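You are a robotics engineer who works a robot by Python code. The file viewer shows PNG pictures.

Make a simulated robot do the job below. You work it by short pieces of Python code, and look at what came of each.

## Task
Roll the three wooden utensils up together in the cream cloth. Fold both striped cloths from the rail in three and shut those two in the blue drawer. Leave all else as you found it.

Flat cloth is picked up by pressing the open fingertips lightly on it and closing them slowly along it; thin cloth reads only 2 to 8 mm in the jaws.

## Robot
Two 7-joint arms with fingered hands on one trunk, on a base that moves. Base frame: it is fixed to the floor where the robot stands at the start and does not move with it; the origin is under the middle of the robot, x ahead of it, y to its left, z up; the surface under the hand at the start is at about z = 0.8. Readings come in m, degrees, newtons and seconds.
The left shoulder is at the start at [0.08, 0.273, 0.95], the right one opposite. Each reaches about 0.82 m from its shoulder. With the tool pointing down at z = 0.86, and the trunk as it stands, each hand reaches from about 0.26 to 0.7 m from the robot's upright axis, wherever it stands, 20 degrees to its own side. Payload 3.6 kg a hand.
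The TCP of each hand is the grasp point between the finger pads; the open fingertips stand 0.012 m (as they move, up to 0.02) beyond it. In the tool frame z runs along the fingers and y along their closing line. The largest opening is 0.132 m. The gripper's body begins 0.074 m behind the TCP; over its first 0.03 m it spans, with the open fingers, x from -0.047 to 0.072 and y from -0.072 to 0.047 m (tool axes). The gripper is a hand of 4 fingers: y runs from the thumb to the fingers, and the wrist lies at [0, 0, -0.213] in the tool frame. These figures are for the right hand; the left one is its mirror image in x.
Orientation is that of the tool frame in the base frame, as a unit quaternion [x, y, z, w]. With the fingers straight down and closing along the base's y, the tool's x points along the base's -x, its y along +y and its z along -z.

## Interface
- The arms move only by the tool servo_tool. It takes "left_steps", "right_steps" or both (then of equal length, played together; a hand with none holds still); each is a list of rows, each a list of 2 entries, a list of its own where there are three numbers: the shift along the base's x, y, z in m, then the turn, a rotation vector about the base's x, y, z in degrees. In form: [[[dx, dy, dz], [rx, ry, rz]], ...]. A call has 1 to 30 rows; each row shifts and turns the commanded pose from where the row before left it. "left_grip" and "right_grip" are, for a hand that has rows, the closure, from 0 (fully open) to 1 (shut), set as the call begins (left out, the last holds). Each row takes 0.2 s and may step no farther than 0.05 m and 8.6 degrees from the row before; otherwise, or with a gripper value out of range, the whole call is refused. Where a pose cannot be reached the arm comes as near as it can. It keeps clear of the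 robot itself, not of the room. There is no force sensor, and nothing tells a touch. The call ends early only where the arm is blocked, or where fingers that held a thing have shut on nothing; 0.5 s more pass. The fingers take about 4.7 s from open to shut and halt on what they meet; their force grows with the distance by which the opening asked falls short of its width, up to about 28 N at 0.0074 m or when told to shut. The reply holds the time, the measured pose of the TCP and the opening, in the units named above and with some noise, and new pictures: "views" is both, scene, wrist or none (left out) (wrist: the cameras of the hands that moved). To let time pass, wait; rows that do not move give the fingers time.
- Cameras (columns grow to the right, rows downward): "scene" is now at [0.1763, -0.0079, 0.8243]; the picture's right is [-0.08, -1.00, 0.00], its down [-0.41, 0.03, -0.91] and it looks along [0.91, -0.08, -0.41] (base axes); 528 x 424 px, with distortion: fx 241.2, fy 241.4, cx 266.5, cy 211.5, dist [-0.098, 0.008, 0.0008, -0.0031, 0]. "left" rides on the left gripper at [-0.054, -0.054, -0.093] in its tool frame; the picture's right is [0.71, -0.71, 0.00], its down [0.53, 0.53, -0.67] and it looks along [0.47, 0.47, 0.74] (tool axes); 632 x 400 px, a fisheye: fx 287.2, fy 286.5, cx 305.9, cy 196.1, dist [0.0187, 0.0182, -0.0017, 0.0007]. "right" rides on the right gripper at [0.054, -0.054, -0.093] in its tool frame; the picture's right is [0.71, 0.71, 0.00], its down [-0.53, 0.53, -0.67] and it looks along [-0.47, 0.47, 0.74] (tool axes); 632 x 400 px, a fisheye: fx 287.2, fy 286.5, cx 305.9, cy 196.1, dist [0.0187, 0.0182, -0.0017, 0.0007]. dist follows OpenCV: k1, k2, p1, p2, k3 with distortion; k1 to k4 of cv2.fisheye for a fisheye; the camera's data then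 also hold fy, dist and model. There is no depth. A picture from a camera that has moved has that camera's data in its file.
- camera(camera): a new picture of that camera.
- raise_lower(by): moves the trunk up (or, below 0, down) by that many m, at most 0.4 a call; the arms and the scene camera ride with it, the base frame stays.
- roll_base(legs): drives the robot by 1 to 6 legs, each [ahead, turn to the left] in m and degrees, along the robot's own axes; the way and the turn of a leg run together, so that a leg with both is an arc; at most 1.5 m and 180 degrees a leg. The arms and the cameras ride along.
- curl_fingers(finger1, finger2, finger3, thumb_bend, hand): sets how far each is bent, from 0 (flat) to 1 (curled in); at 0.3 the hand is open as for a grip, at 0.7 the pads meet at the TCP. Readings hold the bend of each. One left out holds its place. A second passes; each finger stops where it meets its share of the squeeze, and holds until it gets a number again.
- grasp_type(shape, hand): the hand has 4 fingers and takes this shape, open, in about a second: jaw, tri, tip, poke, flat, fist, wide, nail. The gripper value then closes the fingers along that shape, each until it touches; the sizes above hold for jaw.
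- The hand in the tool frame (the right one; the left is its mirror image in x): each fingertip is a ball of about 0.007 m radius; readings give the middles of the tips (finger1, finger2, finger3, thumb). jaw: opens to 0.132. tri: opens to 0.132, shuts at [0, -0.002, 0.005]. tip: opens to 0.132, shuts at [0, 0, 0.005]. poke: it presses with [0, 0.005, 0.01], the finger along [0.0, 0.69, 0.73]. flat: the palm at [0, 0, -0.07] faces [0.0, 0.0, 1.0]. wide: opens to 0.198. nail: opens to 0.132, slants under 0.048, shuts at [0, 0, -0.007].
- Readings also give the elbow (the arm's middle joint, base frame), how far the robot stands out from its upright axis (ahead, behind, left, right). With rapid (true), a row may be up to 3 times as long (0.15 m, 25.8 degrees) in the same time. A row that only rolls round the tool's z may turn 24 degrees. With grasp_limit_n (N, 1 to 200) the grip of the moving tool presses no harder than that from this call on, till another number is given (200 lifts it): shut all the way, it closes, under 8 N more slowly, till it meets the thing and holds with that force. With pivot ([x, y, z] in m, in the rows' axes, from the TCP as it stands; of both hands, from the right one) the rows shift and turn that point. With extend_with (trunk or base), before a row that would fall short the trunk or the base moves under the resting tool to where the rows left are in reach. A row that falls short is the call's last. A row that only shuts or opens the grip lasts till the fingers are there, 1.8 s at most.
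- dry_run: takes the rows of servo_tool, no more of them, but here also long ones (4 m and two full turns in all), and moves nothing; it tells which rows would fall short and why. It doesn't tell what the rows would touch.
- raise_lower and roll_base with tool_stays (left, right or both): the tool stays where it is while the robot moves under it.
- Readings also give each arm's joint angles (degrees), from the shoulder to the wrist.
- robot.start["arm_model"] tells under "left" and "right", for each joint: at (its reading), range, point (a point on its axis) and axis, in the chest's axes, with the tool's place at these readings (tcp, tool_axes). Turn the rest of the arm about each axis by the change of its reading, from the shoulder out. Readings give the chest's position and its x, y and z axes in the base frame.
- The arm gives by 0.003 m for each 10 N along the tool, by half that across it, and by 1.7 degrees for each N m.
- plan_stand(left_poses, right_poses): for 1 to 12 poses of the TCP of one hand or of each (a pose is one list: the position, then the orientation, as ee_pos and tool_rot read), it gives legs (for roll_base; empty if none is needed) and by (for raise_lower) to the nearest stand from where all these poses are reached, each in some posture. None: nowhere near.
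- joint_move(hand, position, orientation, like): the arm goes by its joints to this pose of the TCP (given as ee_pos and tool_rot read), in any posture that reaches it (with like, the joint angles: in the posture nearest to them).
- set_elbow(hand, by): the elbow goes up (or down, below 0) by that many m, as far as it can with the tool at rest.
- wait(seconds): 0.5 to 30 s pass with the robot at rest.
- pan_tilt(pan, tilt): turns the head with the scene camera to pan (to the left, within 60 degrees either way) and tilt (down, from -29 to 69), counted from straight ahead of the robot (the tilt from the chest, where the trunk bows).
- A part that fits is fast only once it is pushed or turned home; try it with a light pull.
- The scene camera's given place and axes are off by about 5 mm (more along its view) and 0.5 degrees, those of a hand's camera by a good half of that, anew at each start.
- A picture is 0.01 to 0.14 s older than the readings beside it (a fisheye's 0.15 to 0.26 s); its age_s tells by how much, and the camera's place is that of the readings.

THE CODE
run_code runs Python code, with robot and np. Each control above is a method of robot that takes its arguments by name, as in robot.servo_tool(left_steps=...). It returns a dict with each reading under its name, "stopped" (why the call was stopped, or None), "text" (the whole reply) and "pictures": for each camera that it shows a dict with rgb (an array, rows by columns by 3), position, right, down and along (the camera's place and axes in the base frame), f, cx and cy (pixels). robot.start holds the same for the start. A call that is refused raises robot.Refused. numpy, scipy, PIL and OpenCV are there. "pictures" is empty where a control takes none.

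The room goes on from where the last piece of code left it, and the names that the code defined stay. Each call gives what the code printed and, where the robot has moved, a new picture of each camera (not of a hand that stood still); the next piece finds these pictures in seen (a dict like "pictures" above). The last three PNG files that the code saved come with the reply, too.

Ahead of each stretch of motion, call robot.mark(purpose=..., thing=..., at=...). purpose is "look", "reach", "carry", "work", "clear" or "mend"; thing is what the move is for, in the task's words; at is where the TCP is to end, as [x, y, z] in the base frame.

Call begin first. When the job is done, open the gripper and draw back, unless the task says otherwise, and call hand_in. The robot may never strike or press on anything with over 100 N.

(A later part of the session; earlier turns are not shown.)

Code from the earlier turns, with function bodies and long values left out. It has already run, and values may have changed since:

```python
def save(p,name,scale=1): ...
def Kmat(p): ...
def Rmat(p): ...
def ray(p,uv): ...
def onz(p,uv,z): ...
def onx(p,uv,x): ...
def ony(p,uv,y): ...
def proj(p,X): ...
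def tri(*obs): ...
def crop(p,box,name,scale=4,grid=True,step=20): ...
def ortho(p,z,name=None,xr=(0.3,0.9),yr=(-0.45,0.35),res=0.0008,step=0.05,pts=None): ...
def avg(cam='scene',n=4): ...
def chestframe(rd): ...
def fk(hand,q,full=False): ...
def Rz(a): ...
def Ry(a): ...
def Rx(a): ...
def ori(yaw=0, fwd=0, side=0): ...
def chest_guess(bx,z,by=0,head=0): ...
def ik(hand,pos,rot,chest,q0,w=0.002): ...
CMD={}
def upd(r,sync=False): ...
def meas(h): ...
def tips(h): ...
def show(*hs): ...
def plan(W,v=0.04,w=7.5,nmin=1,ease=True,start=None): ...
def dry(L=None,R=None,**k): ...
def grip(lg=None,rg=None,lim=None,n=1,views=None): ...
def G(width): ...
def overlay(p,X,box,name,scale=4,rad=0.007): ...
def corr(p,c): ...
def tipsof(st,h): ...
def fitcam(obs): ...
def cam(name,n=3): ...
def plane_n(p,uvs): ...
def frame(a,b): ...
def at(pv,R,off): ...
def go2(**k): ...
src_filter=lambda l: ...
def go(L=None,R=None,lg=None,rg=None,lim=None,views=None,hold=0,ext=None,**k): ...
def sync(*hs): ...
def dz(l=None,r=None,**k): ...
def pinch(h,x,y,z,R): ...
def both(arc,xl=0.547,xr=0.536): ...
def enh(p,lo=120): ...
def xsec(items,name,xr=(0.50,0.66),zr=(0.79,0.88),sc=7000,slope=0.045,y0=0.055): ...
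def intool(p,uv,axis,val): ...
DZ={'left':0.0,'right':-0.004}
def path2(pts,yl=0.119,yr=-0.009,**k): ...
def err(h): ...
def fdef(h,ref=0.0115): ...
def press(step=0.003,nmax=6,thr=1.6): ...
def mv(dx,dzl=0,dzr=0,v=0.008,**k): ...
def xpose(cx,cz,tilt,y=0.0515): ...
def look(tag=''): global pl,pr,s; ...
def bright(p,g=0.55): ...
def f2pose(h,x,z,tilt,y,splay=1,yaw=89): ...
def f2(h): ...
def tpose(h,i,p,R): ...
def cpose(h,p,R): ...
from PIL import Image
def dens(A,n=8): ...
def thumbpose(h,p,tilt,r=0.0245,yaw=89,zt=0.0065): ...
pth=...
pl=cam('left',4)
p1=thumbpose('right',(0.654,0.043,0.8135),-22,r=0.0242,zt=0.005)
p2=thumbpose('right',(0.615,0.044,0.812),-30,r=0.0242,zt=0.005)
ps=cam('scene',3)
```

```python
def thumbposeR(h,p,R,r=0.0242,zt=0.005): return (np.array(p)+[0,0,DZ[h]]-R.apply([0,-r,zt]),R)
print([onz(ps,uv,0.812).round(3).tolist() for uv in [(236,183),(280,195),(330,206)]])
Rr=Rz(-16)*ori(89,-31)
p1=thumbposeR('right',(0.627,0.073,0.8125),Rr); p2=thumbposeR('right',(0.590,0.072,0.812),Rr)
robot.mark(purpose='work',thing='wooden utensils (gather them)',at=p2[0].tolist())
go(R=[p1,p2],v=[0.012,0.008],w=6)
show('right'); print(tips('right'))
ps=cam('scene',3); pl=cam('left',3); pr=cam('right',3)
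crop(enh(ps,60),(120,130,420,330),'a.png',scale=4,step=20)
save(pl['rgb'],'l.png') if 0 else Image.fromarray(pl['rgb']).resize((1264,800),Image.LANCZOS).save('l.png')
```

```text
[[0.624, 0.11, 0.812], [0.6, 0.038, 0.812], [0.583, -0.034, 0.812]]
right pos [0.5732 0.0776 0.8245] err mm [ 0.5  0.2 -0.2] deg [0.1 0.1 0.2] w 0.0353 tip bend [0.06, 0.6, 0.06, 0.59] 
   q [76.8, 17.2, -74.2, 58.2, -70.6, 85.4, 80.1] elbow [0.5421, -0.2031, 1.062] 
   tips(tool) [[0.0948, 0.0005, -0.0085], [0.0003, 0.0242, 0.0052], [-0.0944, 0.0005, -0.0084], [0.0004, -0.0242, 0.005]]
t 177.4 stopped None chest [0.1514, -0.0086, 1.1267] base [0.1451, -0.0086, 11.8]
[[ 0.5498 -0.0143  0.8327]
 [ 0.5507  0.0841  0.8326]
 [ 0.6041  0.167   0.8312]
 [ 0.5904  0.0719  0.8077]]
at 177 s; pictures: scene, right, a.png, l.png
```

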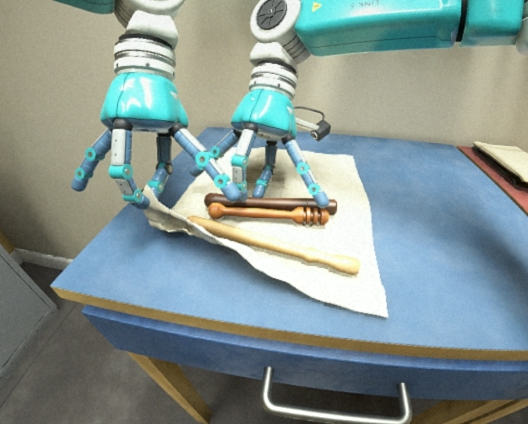

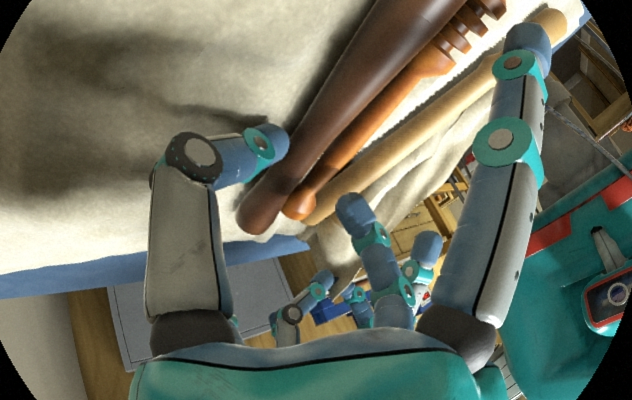

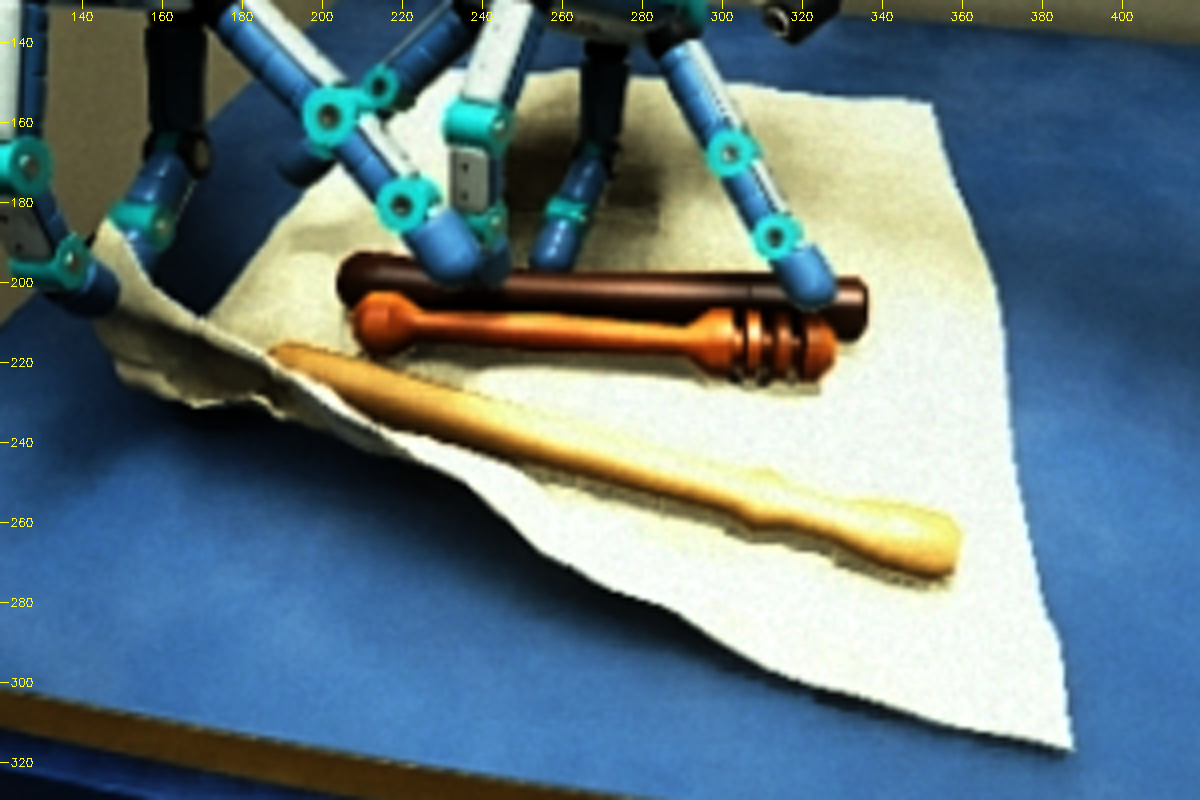

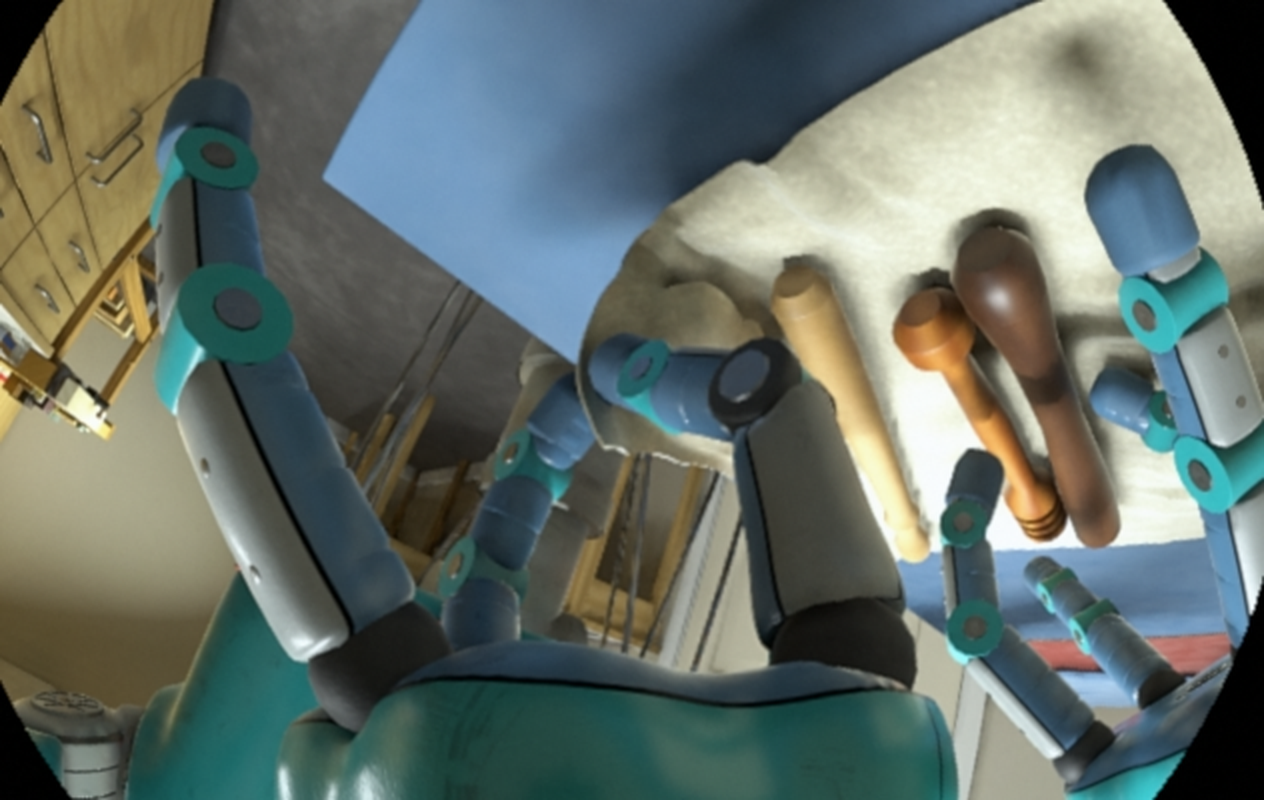

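```python
print('corner',onz(ps,(387.5,317),0.803).round(4),'edge',[onz(ps,uv,0.803).round(3).tolist() for uv in [(350,309),(320,299),(378,270),(370,210),(352,155),(214,146)]])
print('S right end',onz(ps,(358,265),0.812).round(4))
Rr2=Rz(-6)*ori(89,-32)
p1=thumbposeR('right',(0.5945,0.045,0.8122),Rr2); p2=thumbposeR('right',(0.5795,0.044,0.812),Rr2)
robot.mark(purpose='work',thing='wooden utensils (gather them)',at=p2[0].tolist())
go(R=[p1,p2],v=[0.012,0.006],w=6)
ps=cam('scene',3); pl=cam('left',3)
crop(enh(ps,60),(120,130,420,330),'a.png',scale=4,step=20)
```

```text
corner [ 0.4283 -0.0793  0.803 ] edge [[0.433, -0.045, 0.803], [0.441, -0.016, 0.803], [0.484, -0.081, 0.803], [0.594, -0.094, 0.803], [0.78, -0.095, 0.803], [0.783, 0.198, 0.803]]
S right end [ 0.4806 -0.0567  0.812 ]
at 179 s; pictures: scene, right, a.png
```

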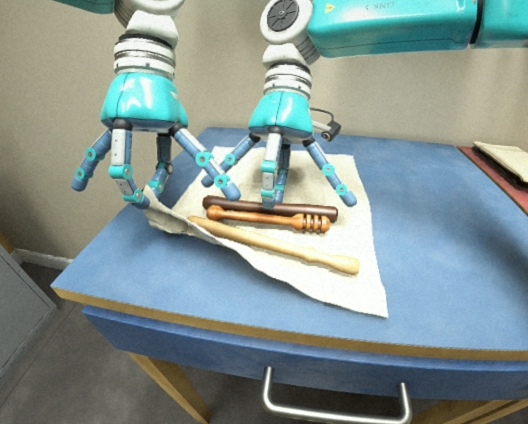

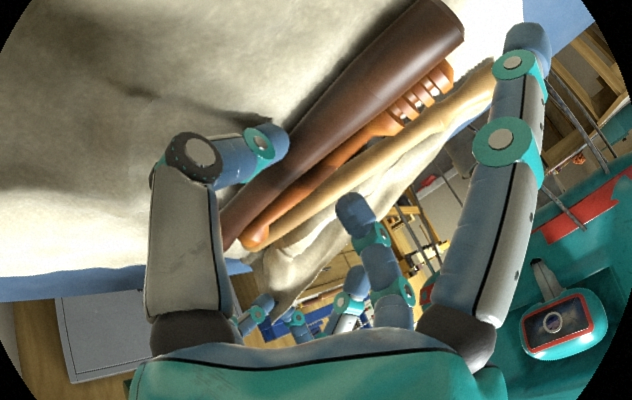

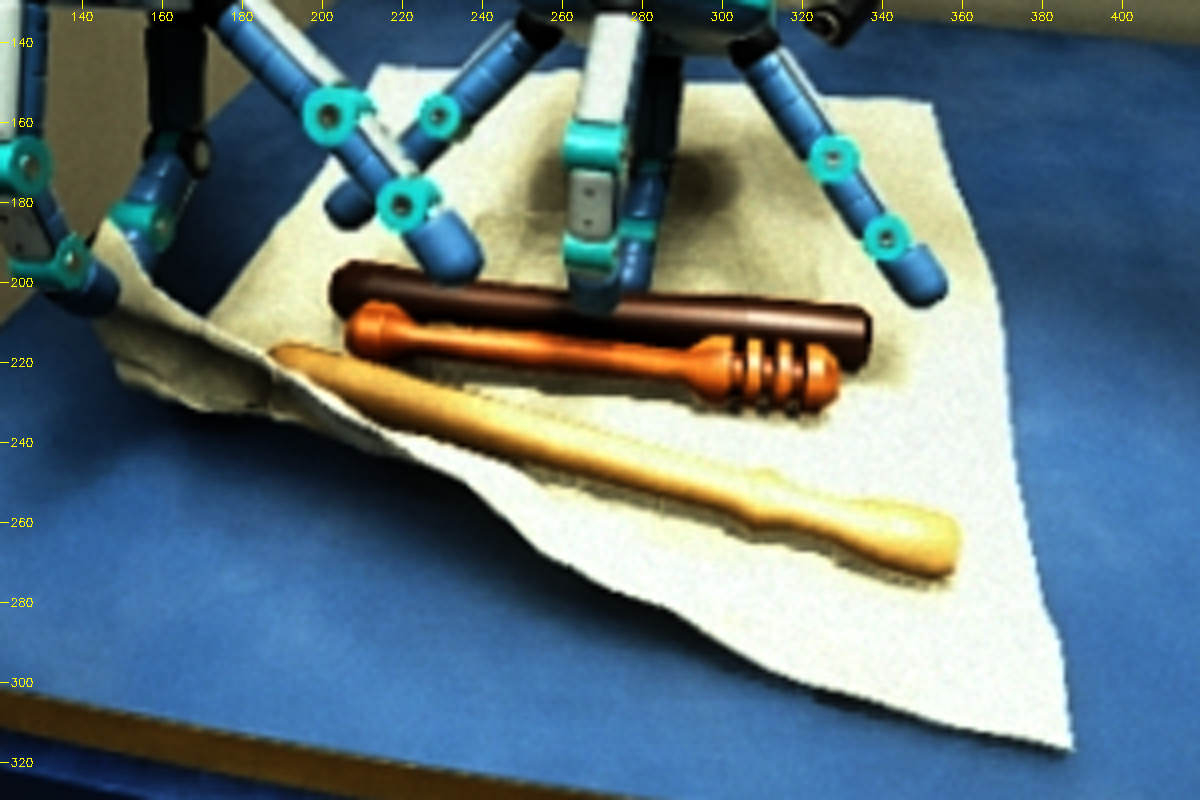

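```python
def fingposeR(h,p,R,r=0.0242,zt=0.005): return (np.array(p)+[0,0,DZ[h]]-R.apply([0,r,zt]),R)
Rf=ori(89,28)
pth=[(CMD['right'][0]+[0.010,-0.008,0.032],ori(89,-26)),cpose('right',(0.555,-0.035,0.868),ori(89,-5)),fingposeR('right',(0.468,-0.036,0.845),Rf),fingposeR('right',(0.464,-0.036,0.8135),Rf),fingposeR('right',(0.501,-0.036,0.8125),Rf)]
print(dry(R=pth)['text'])
robot.mark(purpose='work',thing='wooden utensils (gather them)',at=pth[-1][0].tolist())
go(R=pth,v=[0.018,0.03,0.03,0.014,0.008],w=7)
show('right'); print(tips('right'))
ps=cam('scene',3); pl=cam('left',3); pr=cam('right',3)
Image.fromarray(pl['rgb']).resize((1264,800),Image.LANCZOS).save('l.png')
```

```text
rows 12 every row is in reach
right fingertips at the last pose, as now bent (base frame): [[0.515, -0.131, 0.83], [0.501, -0.036, 0.808], [0.518, 0.058, 0.832], [0.544, -0.037, 0.831]]
every row is in reach
right fingertips at the last pose, as now bent (base frame): [[0.515, -0.131, 0.83], [0.501, -0.036, 0.808], [0.518, 0.058, 0.832], [0.544, -0.037, 0.831]]
right pos [ 0.5216 -0.0366  0.8249] err mm [ 1.6 -0.2  0.6] deg [ 0.  -0.1 -0.2] w 0.0353 tip bend [0.06, 0.6, 0.06, 0.59] 
   q [83.3, 32.5, -96.6, 127.2, -131.4, 89.9, 130.8] elbow [0.5591, -0.2718, 1.111] 
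   tips(tool) [[0.0948, 0.0005, -0.0085], [0.0003, 0.0242, 0.0052], [-0.0944, 0.0005, -0.0084], [0.0004, -0.0242, 0.005]]
t 183.7 stopped None chest [0.1513, -0.0086, 1.1265] base [0.1451, -0.0086, 11.8]
[[ 0.5154 -0.1314  0.8313]
 [ 0.5027 -0.0364  0.8089]
 [ 0.5189  0.0578  0.8329]
 [ 0.5453 -0.0375  0.8319]]
at 184 s; pictures: scene, right, l.png
```

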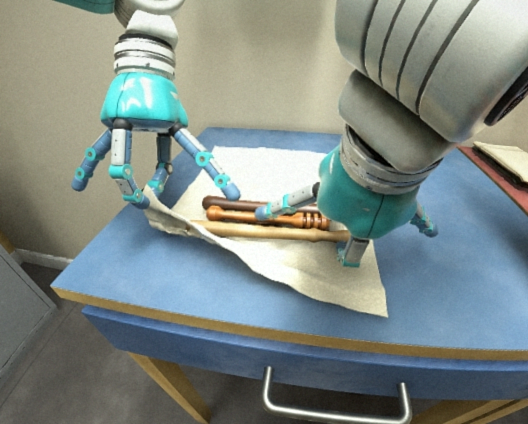

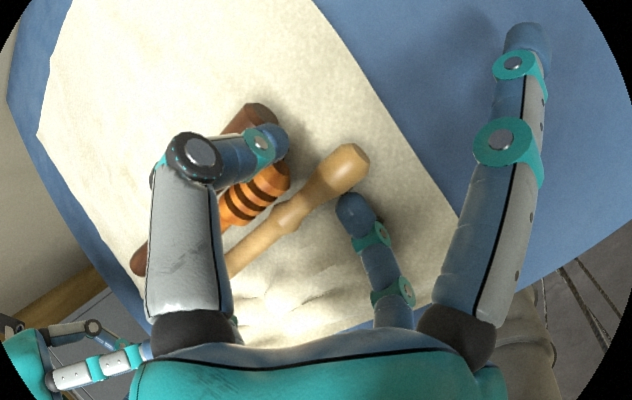

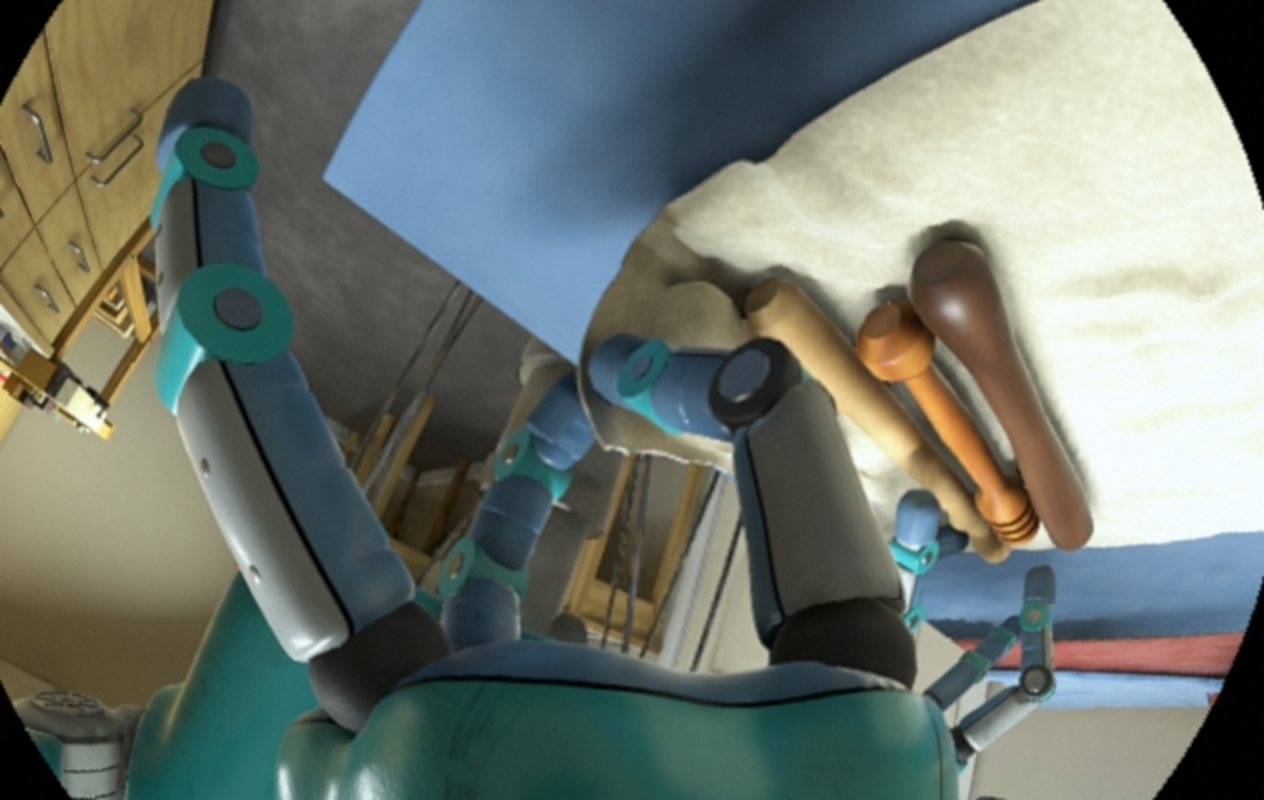

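```python
R0=ori(89,0)
robot.mark(purpose='reach',thing='cream cloth',at=[0.459,-0.057,0.8095])
go(R=[(CMD['right'][0]+[-0.016,-0.004,0.012],ori(89,22)),(np.array([0.4595,-0.057,0.824]),R0)],v=0.02,w=7)
show('right'); print(tips('right'))
ps=cam('scene',3); pr=cam('right',3)
T=tips('right')
ortho(pr,0.799,'o.png',xr=(0.40,0.60),yr=(-0.14,0.08),res=0.0003,step=0.02,pts=[T[1],T[3]])
```

```text
right pos [ 0.4603 -0.0573  0.8247] err mm [ 0.8 -0.3  0.7] deg [0.  0.2 0. ] w 0.0353 tip bend [0.06, 0.6, 0.06, 0.59] 
   q [79.2, 41.2, -88.0, 127.3, -105.2, 77.6, 116.3] elbow [0.5539, -0.3229, 1.108] 
   tips(tool) [[0.0948, 0.0005, -0.0085], [0.0003, 0.0242, 0.0052], [-0.0944, 0.0005, -0.0084], [0.0004, -0.0242, 0.005]]
t 185.6 stopped None chest [0.1517, -0.0087, 1.1258] base [0.1451, -0.0086, 11.8]
[[ 0.4582 -0.1521  0.8332]
 [ 0.4361 -0.0572  0.8196]
 [ 0.4614  0.0371  0.8331]
 [ 0.4845 -0.0581  0.8196]]
at 186 s; pictures: scene, right, o.png
```

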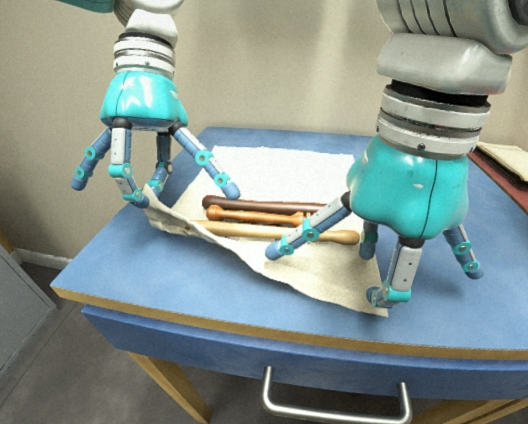

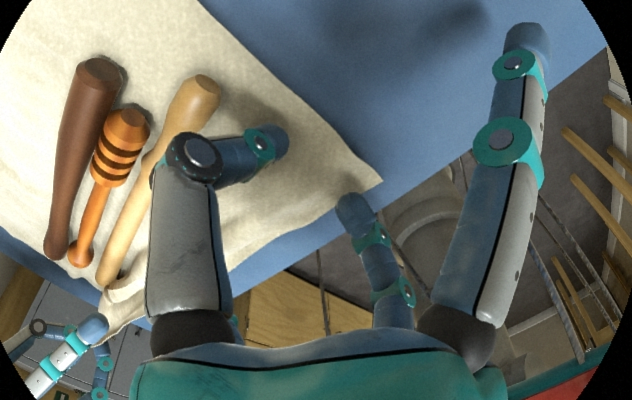

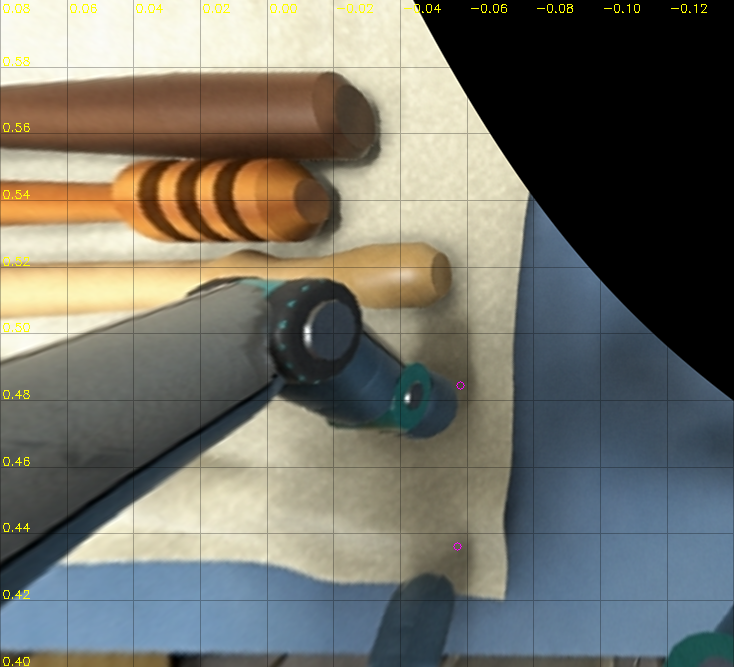

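```python
robot.mark(purpose='reach',thing='cream cloth',at=[0.4575,-0.057,0.8093])
go(R=[(np.array([0.4575,-0.057,0.8093]),R0)],v=0.007,hold=1)
show('right')
grip(rg=1.0,lim=15)
show('right')
ps=cam('scene',3); pr=cam('right',3)
crop(pr,(200,80,480,320),'c.png',scale=4,step=20)
```

```text
right pos [ 0.4586 -0.0573  0.8115] err mm [ 1.1 -0.3  2.2] deg [0.1 0.1 0.1] w 0.0356 tip bend [0.06, 0.6, 0.06, 0.59] 
   q [77.8, 40.4, -89.2, 126.5, -107.5, 77.1, 116.5] elbow [0.554, -0.321, 1.0977] 
   tips(tool) [[0.0948, 0.0005, -0.0085], [0.0003, 0.0242, 0.0052], [-0.0944, 0.0005, -0.0084], [0.0004, -0.0242, 0.005]]
t 186.6 stopped None chest [0.1515, -0.0088, 1.1259] base [0.1451, -0.0086, 11.8]
right pos [ 0.4594 -0.0563  0.8135] err mm [1.9 0.7 4.2] deg [ 0.2 -0.   0.1] w 0.0 tip bend [0.16, 0.68, 0.18, 0.7] 
   q [77.9, 40.4, -89.0, 126.6, -107.2, 77.2, 116.5] elbow [0.554, -0.3211, 1.1] 
   tips(tool) [[0.0863, -0.0004, -0.0017], [0.0005, 0.0078, 0.0063], [-0.0849, -0.0001, -0.001], [0.0005, -0.0044, 0.0061]]
t 189.3 stopped None chest [0.1514, -0.0087, 1.1258] base [0.1451, -0.0086, 11.8]
at 190 s; pictures: scene, right, c.png
```

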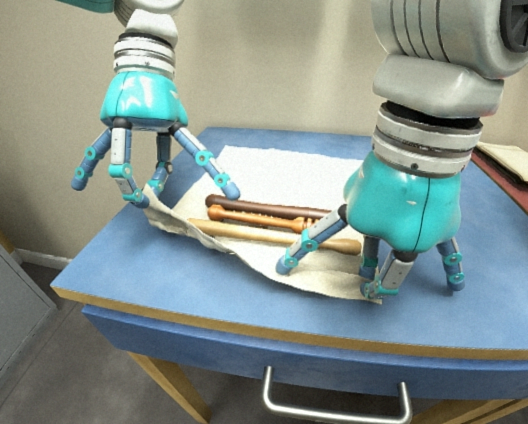

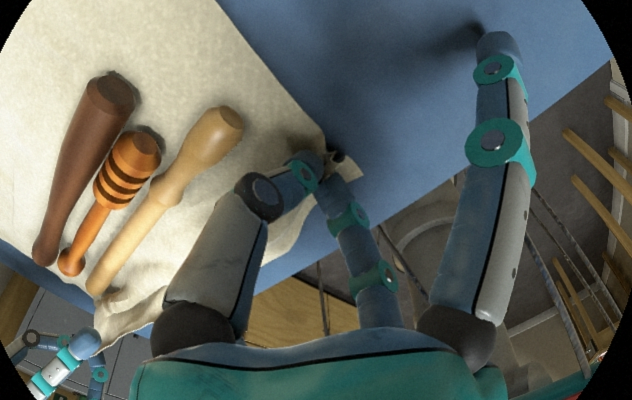

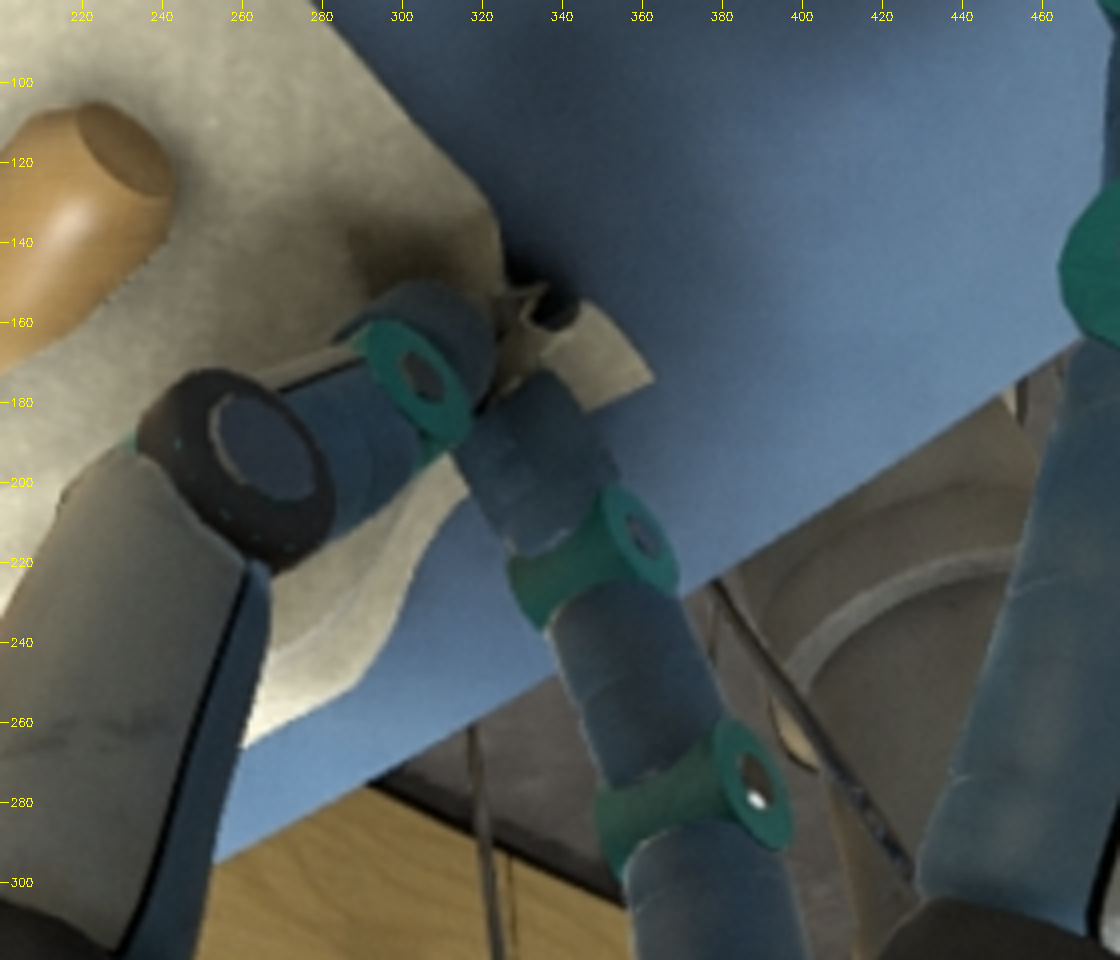

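```python
pl=cam('left',3)
ortho(ps,0.812,'o.png',xr=(0.40,0.82),yr=(-0.14,0.24),res=0.0005,step=0.02)
ortho(pr,0.808,'o2.png',xr=(0.42,0.62),yr=(-0.12,0.18),res=0.0004,step=0.02)
ortho(pl,0.812,'o3.png',xr=(0.42,0.62),yr=(-0.10,0.22),res=0.0004,step=0.02)
print([onz(ps,uv,0.803).round(3).tolist() for uv in [(214,146),(225,146)]])
```

```text
[[0.781, 0.197, 0.803], [0.783, 0.173, 0.803]]
at 190 s; pictures: o.png, o2.png, o3.png
```

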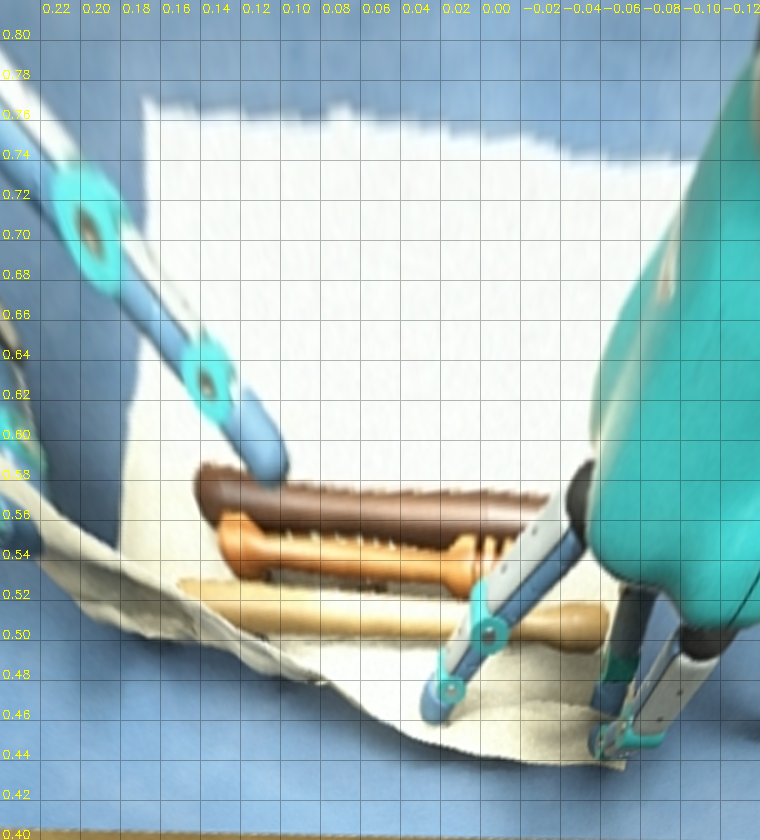

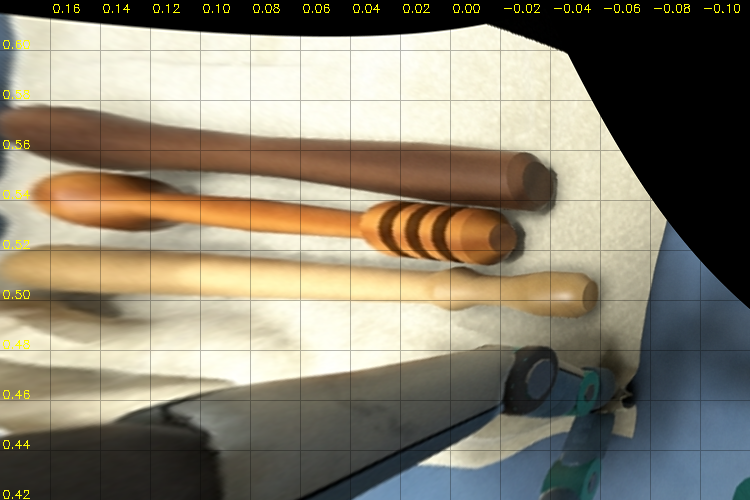

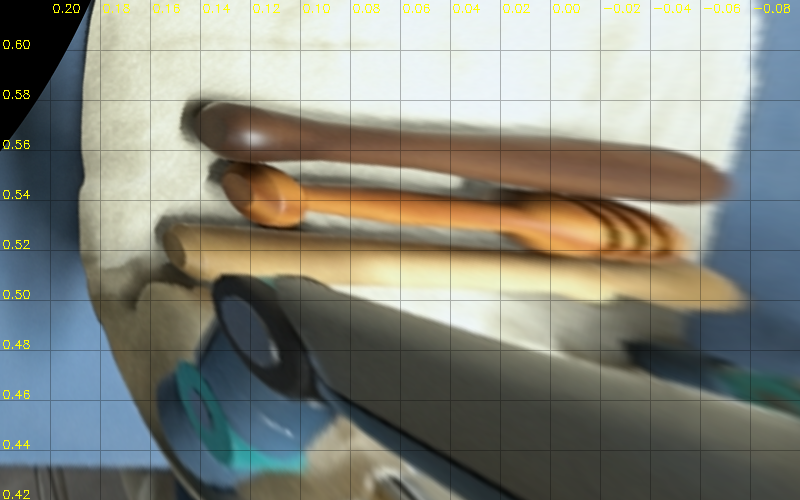

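```python
Lp=[cpose('left',(0.508,0.182,0.858),ori(89,-25)),cpose('left',(0.522,0.183,0.862),ori(89,-27)),cpose('left',(0.548,0.181,0.853),ori(89,-30)),cpose('left',(0.566,0.179,0.838),ori(89,-33))]
Rp=[cpose('right',(0.463,-0.057,0.828),ori(89,-5)),cpose('right',(0.480,-0.058,0.846),ori(89,-16)),cpose('right',(0.504,-0.059,0.849),ori(89,-27)),cpose('right',(0.521,-0.060,0.841),ori(89,-35))]
print(dry(L=Lp,R=Rp)['text'])
robot.mark(purpose='work',thing='cream cloth (fold the flap over the utensils)',at=Rp[-1][0].tolist())
go(L=Lp,R=Rp,v=0.011,w=4)
show('left','right')
ps=cam('scene',3); pl=cam('left',3); pr=cam('right',3)
crop(enh(ps,100),(120,130,420,330),'a.png',scale=4,step=20)
```

```text
rows 7 every row is in reach
left fingertips at the last pose, as now bent (base frame): [[0.575, 0.274, 0.849], [0.559, 0.179, 0.847], [0.573, 0.082, 0.853], [0.57, 0.179, 0.839]]
right fingertips at the last pose, as now bent (base frame): [[0.522, -0.143, 0.841], [0.514, -0.06, 0.84], [0.525, 0.021, 0.84], [0.524, -0.06, 0.833]]
every row is in reach
left fingertips at the last pose, as now bent (base frame): [[0.575, 0.274, 0.849], [0.559, 0.179, 0.847], [0.573, 0.082, 0.853], [0.57, 0.179, 0.839]]
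right fingertips at the last pose, as now bent (base frame): [[0.522, -0.143, 0.841], [0.514, -0.06, 0.84], [0.525, 0.021, 0.84], [0.524, -0.06, 0.833]]
left pos [0.5688 0.1778 0.8426] err mm [ 0.1 -1.2  0.4] deg [ 0.3 -0.2  0.2] w 0.0801 fingers bend [0.08, 0.7, 0.04, 0.71] 
   q [89.4, 17.3, -98.0, 49.1, -56.9, 96.9, 31.8] elbow [0.4429, 0.3101, 1.1181] 
   tips(tool) [[-0.0954, 0.0004, -0.0087], [0.0006, 0.0091, 0.0015], [0.0966, 0.0008, -0.0117], [0.0, -0.0027, 0.0017]]
right pos [ 0.5243 -0.0596  0.8417] err mm [0.4 0.4 0.6] deg [0.2 0.2 0.1] w 0.0 tip bend [0.28, 0.67, 0.28, 0.7] 
   q [74.2, 40.0, -79.5, 89.0, -64.9, 87.5, 72.2] elbow [0.5509, -0.3251, 1.0849] 
   tips(tool) [[0.0748, 0.0003, 0.0039], [0.0005, 0.009, 0.0069], [-0.0746, -0.0003, 0.0034], [-0.0005, -0.0028, 0.0071]]
t 192.3 stopped None chest [0.1519, -0.0088, 1.1262] base [0.1451, -0.0086, 11.8]
at 192 s; pictures: scene, right, left, a.png
```

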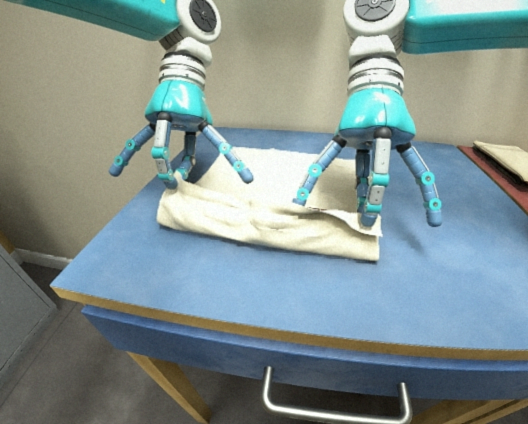

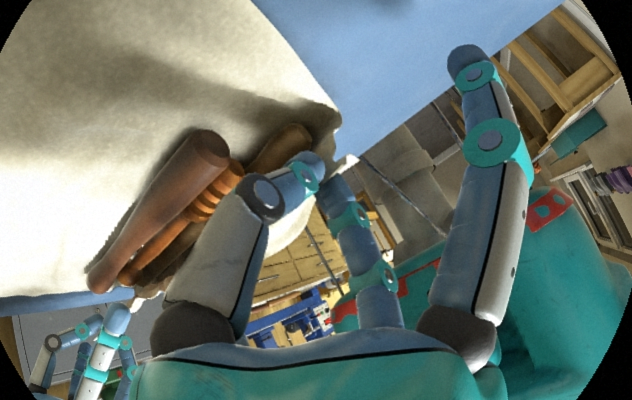

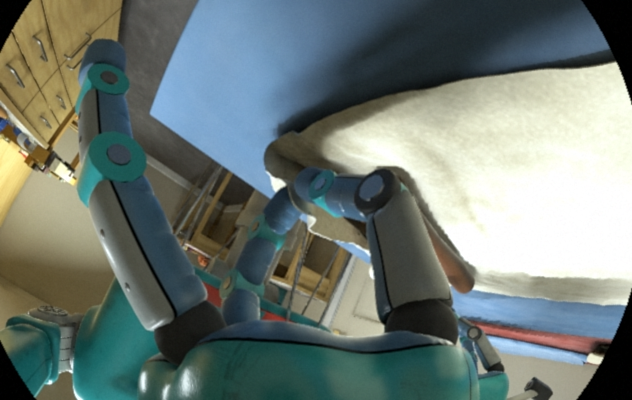

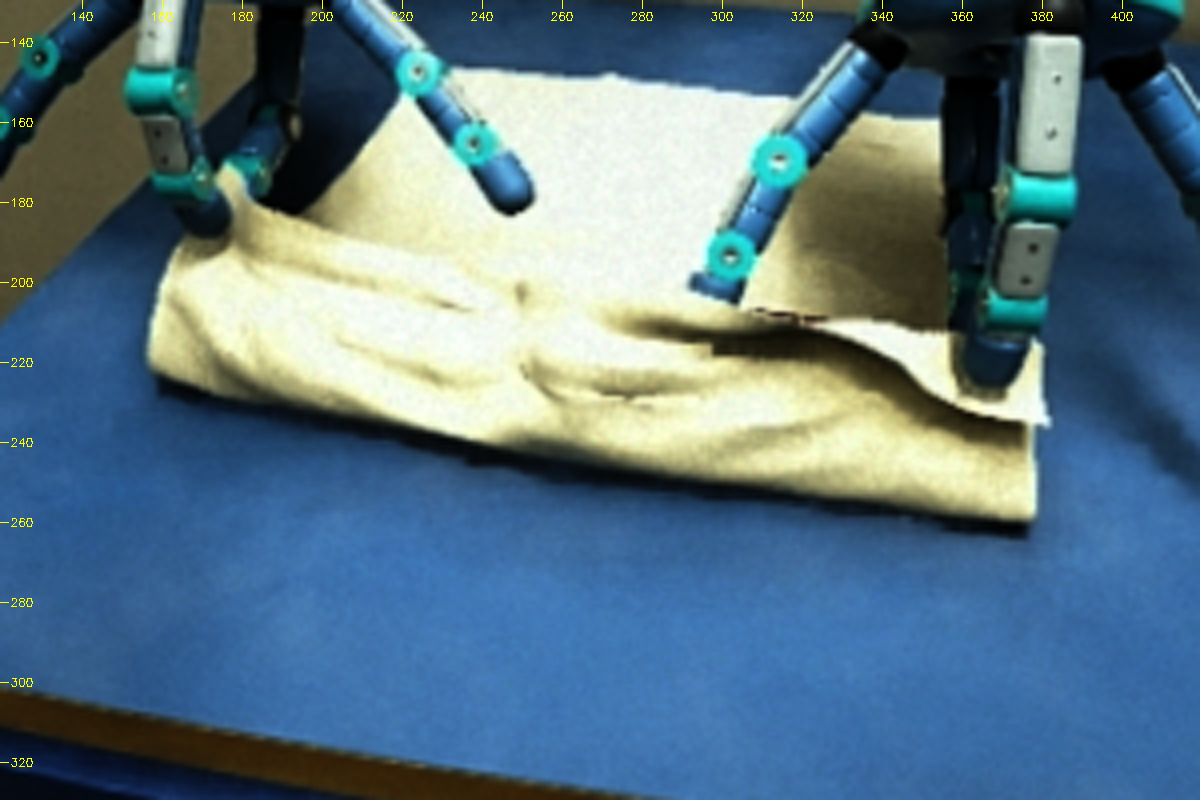

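```python
Lp=[cpose('left',(0.576,0.178,0.830),ori(89,-33))]
Rp=[cpose('right',(0.537,-0.062,0.836),ori(89,-38))]
robot.mark(purpose='work',thing='cream cloth (fold the flap over the utensils)',at=Rp[-1][0].tolist())
go(L=Lp,R=Rp,v=0.007,w=4)
ps=cam('scene',3); pl=cam('left',3); pr=cam('right',3)
crop(enh(ps,100),(120,130,420,330),'a.png',scale=4,step=20)
crop(pr,(60,60,400,340),'c.png',scale=3,step=20)
crop(pl,(220,80,520,340),'b.png',scale=3,step=20)
```

```text
at 194 s; pictures: scene, right, left, a.png, c.png, b.png
```

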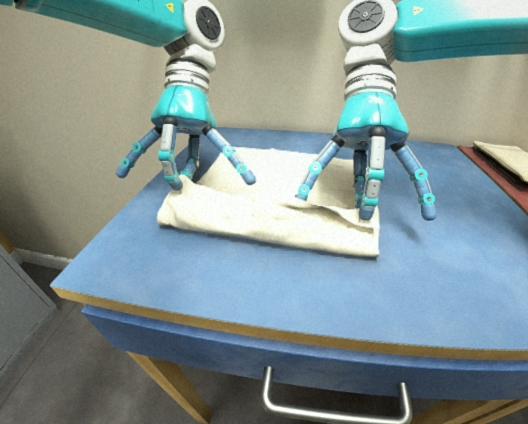

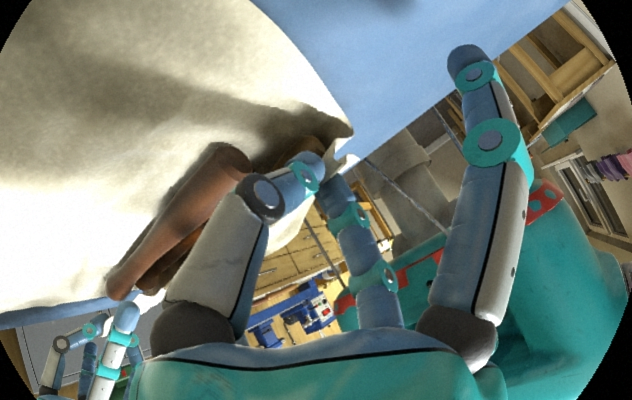

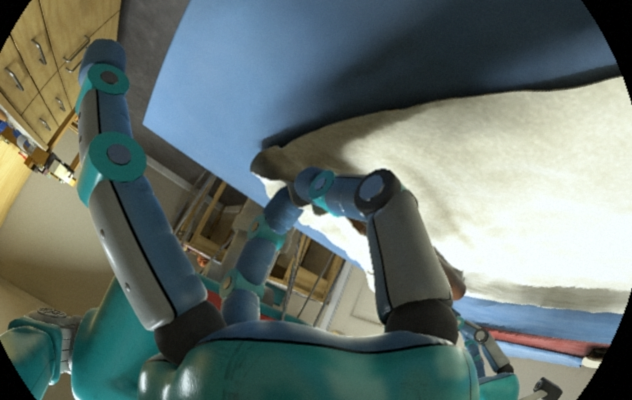

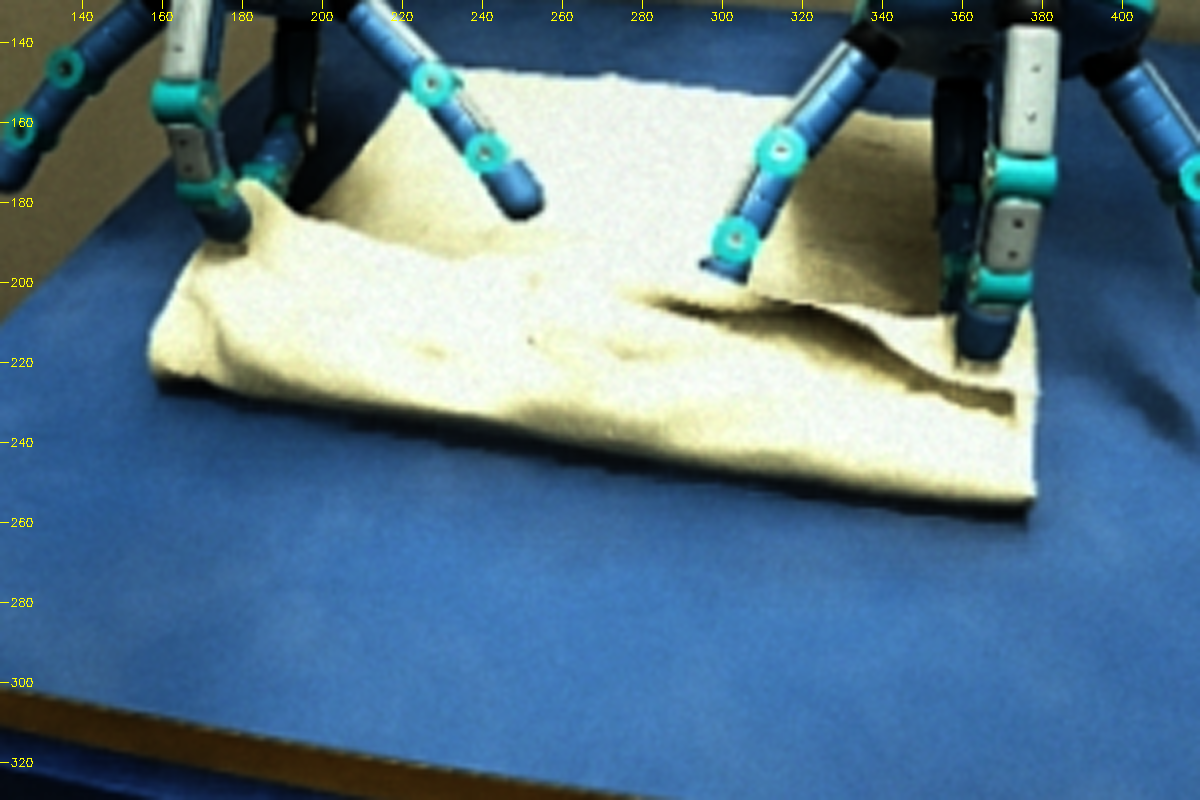

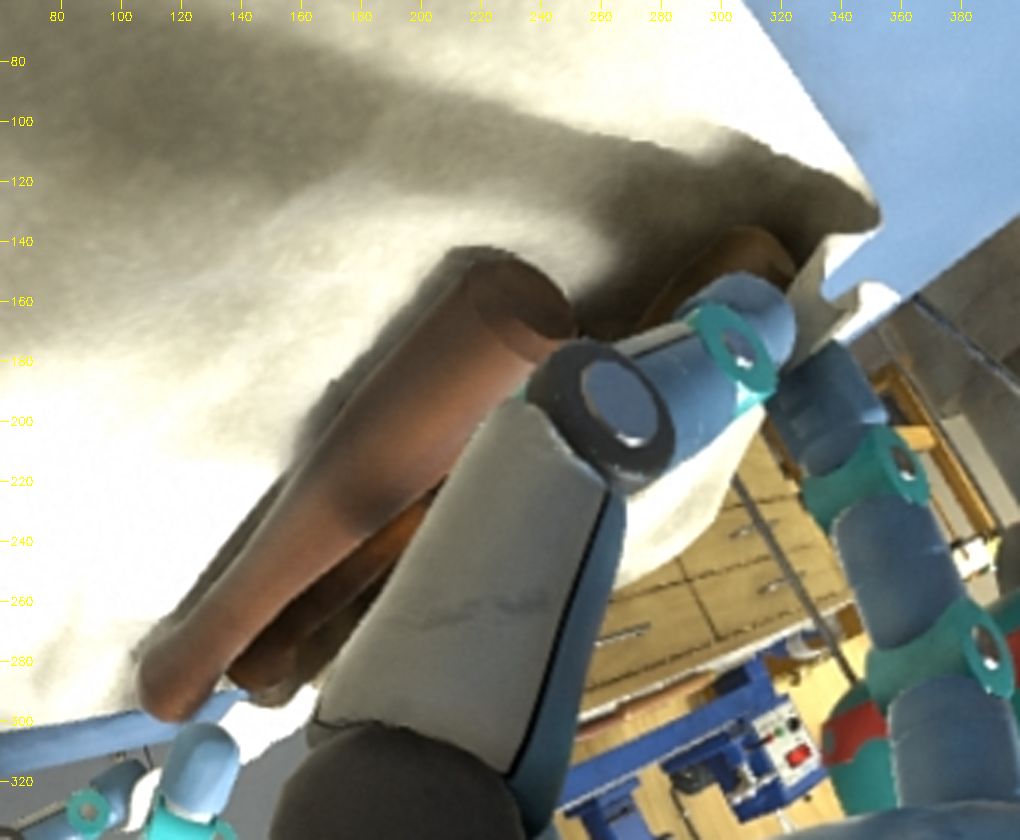

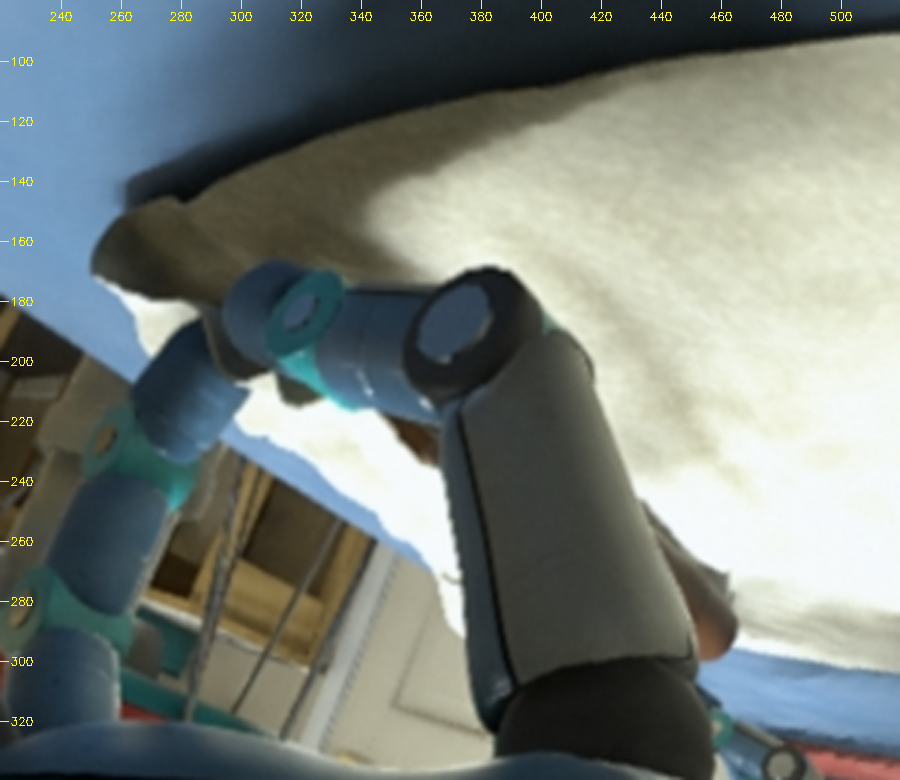

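```python
Rp=[cpose('right',(0.540,-0.062,0.840),ori(89,-32)),cpose('right',(0.541,-0.060,0.852),ori(89,-15))]
robot.mark(purpose='clear',thing='cream cloth',at=Rp[-1][0].tolist())
go(R=Rp,rg=G(0.035),v=0.004,w=3.5)
show('right')
ps=cam('scene',3); pl=cam('left',3); pr=cam('right',3)
crop(enh(ps,100),(120,130,420,330),'a.png',scale=4,step=20)
crop(pr,(60,60,400,340),'c.png',scale=3,step=20)
```

```text
right pos [ 0.5429 -0.06    0.8529] err mm [0.6 0.  0.1] deg [ 0.1  0.1 -0.2] w 0.0344 tip bend [0.06, 0.59, 0.08, 0.6] 
   q [79.7, 45.0, -81.6, 103.5, -80.3, 79.5, 84.9] elbow [0.5519, -0.34, 1.121] 
   tips(tool) [[0.0957, 0.0003, -0.0084], [0.0002, 0.0241, 0.0051], [-0.0928, 0.0001, -0.0056], [0.0, -0.0249, 0.0061]]
t 196.4 stopped None chest [0.1518, -0.0088, 1.1262] base [0.1451, -0.0086, 11.8]
at 196 s; pictures: scene, right, a.png, c.png
```

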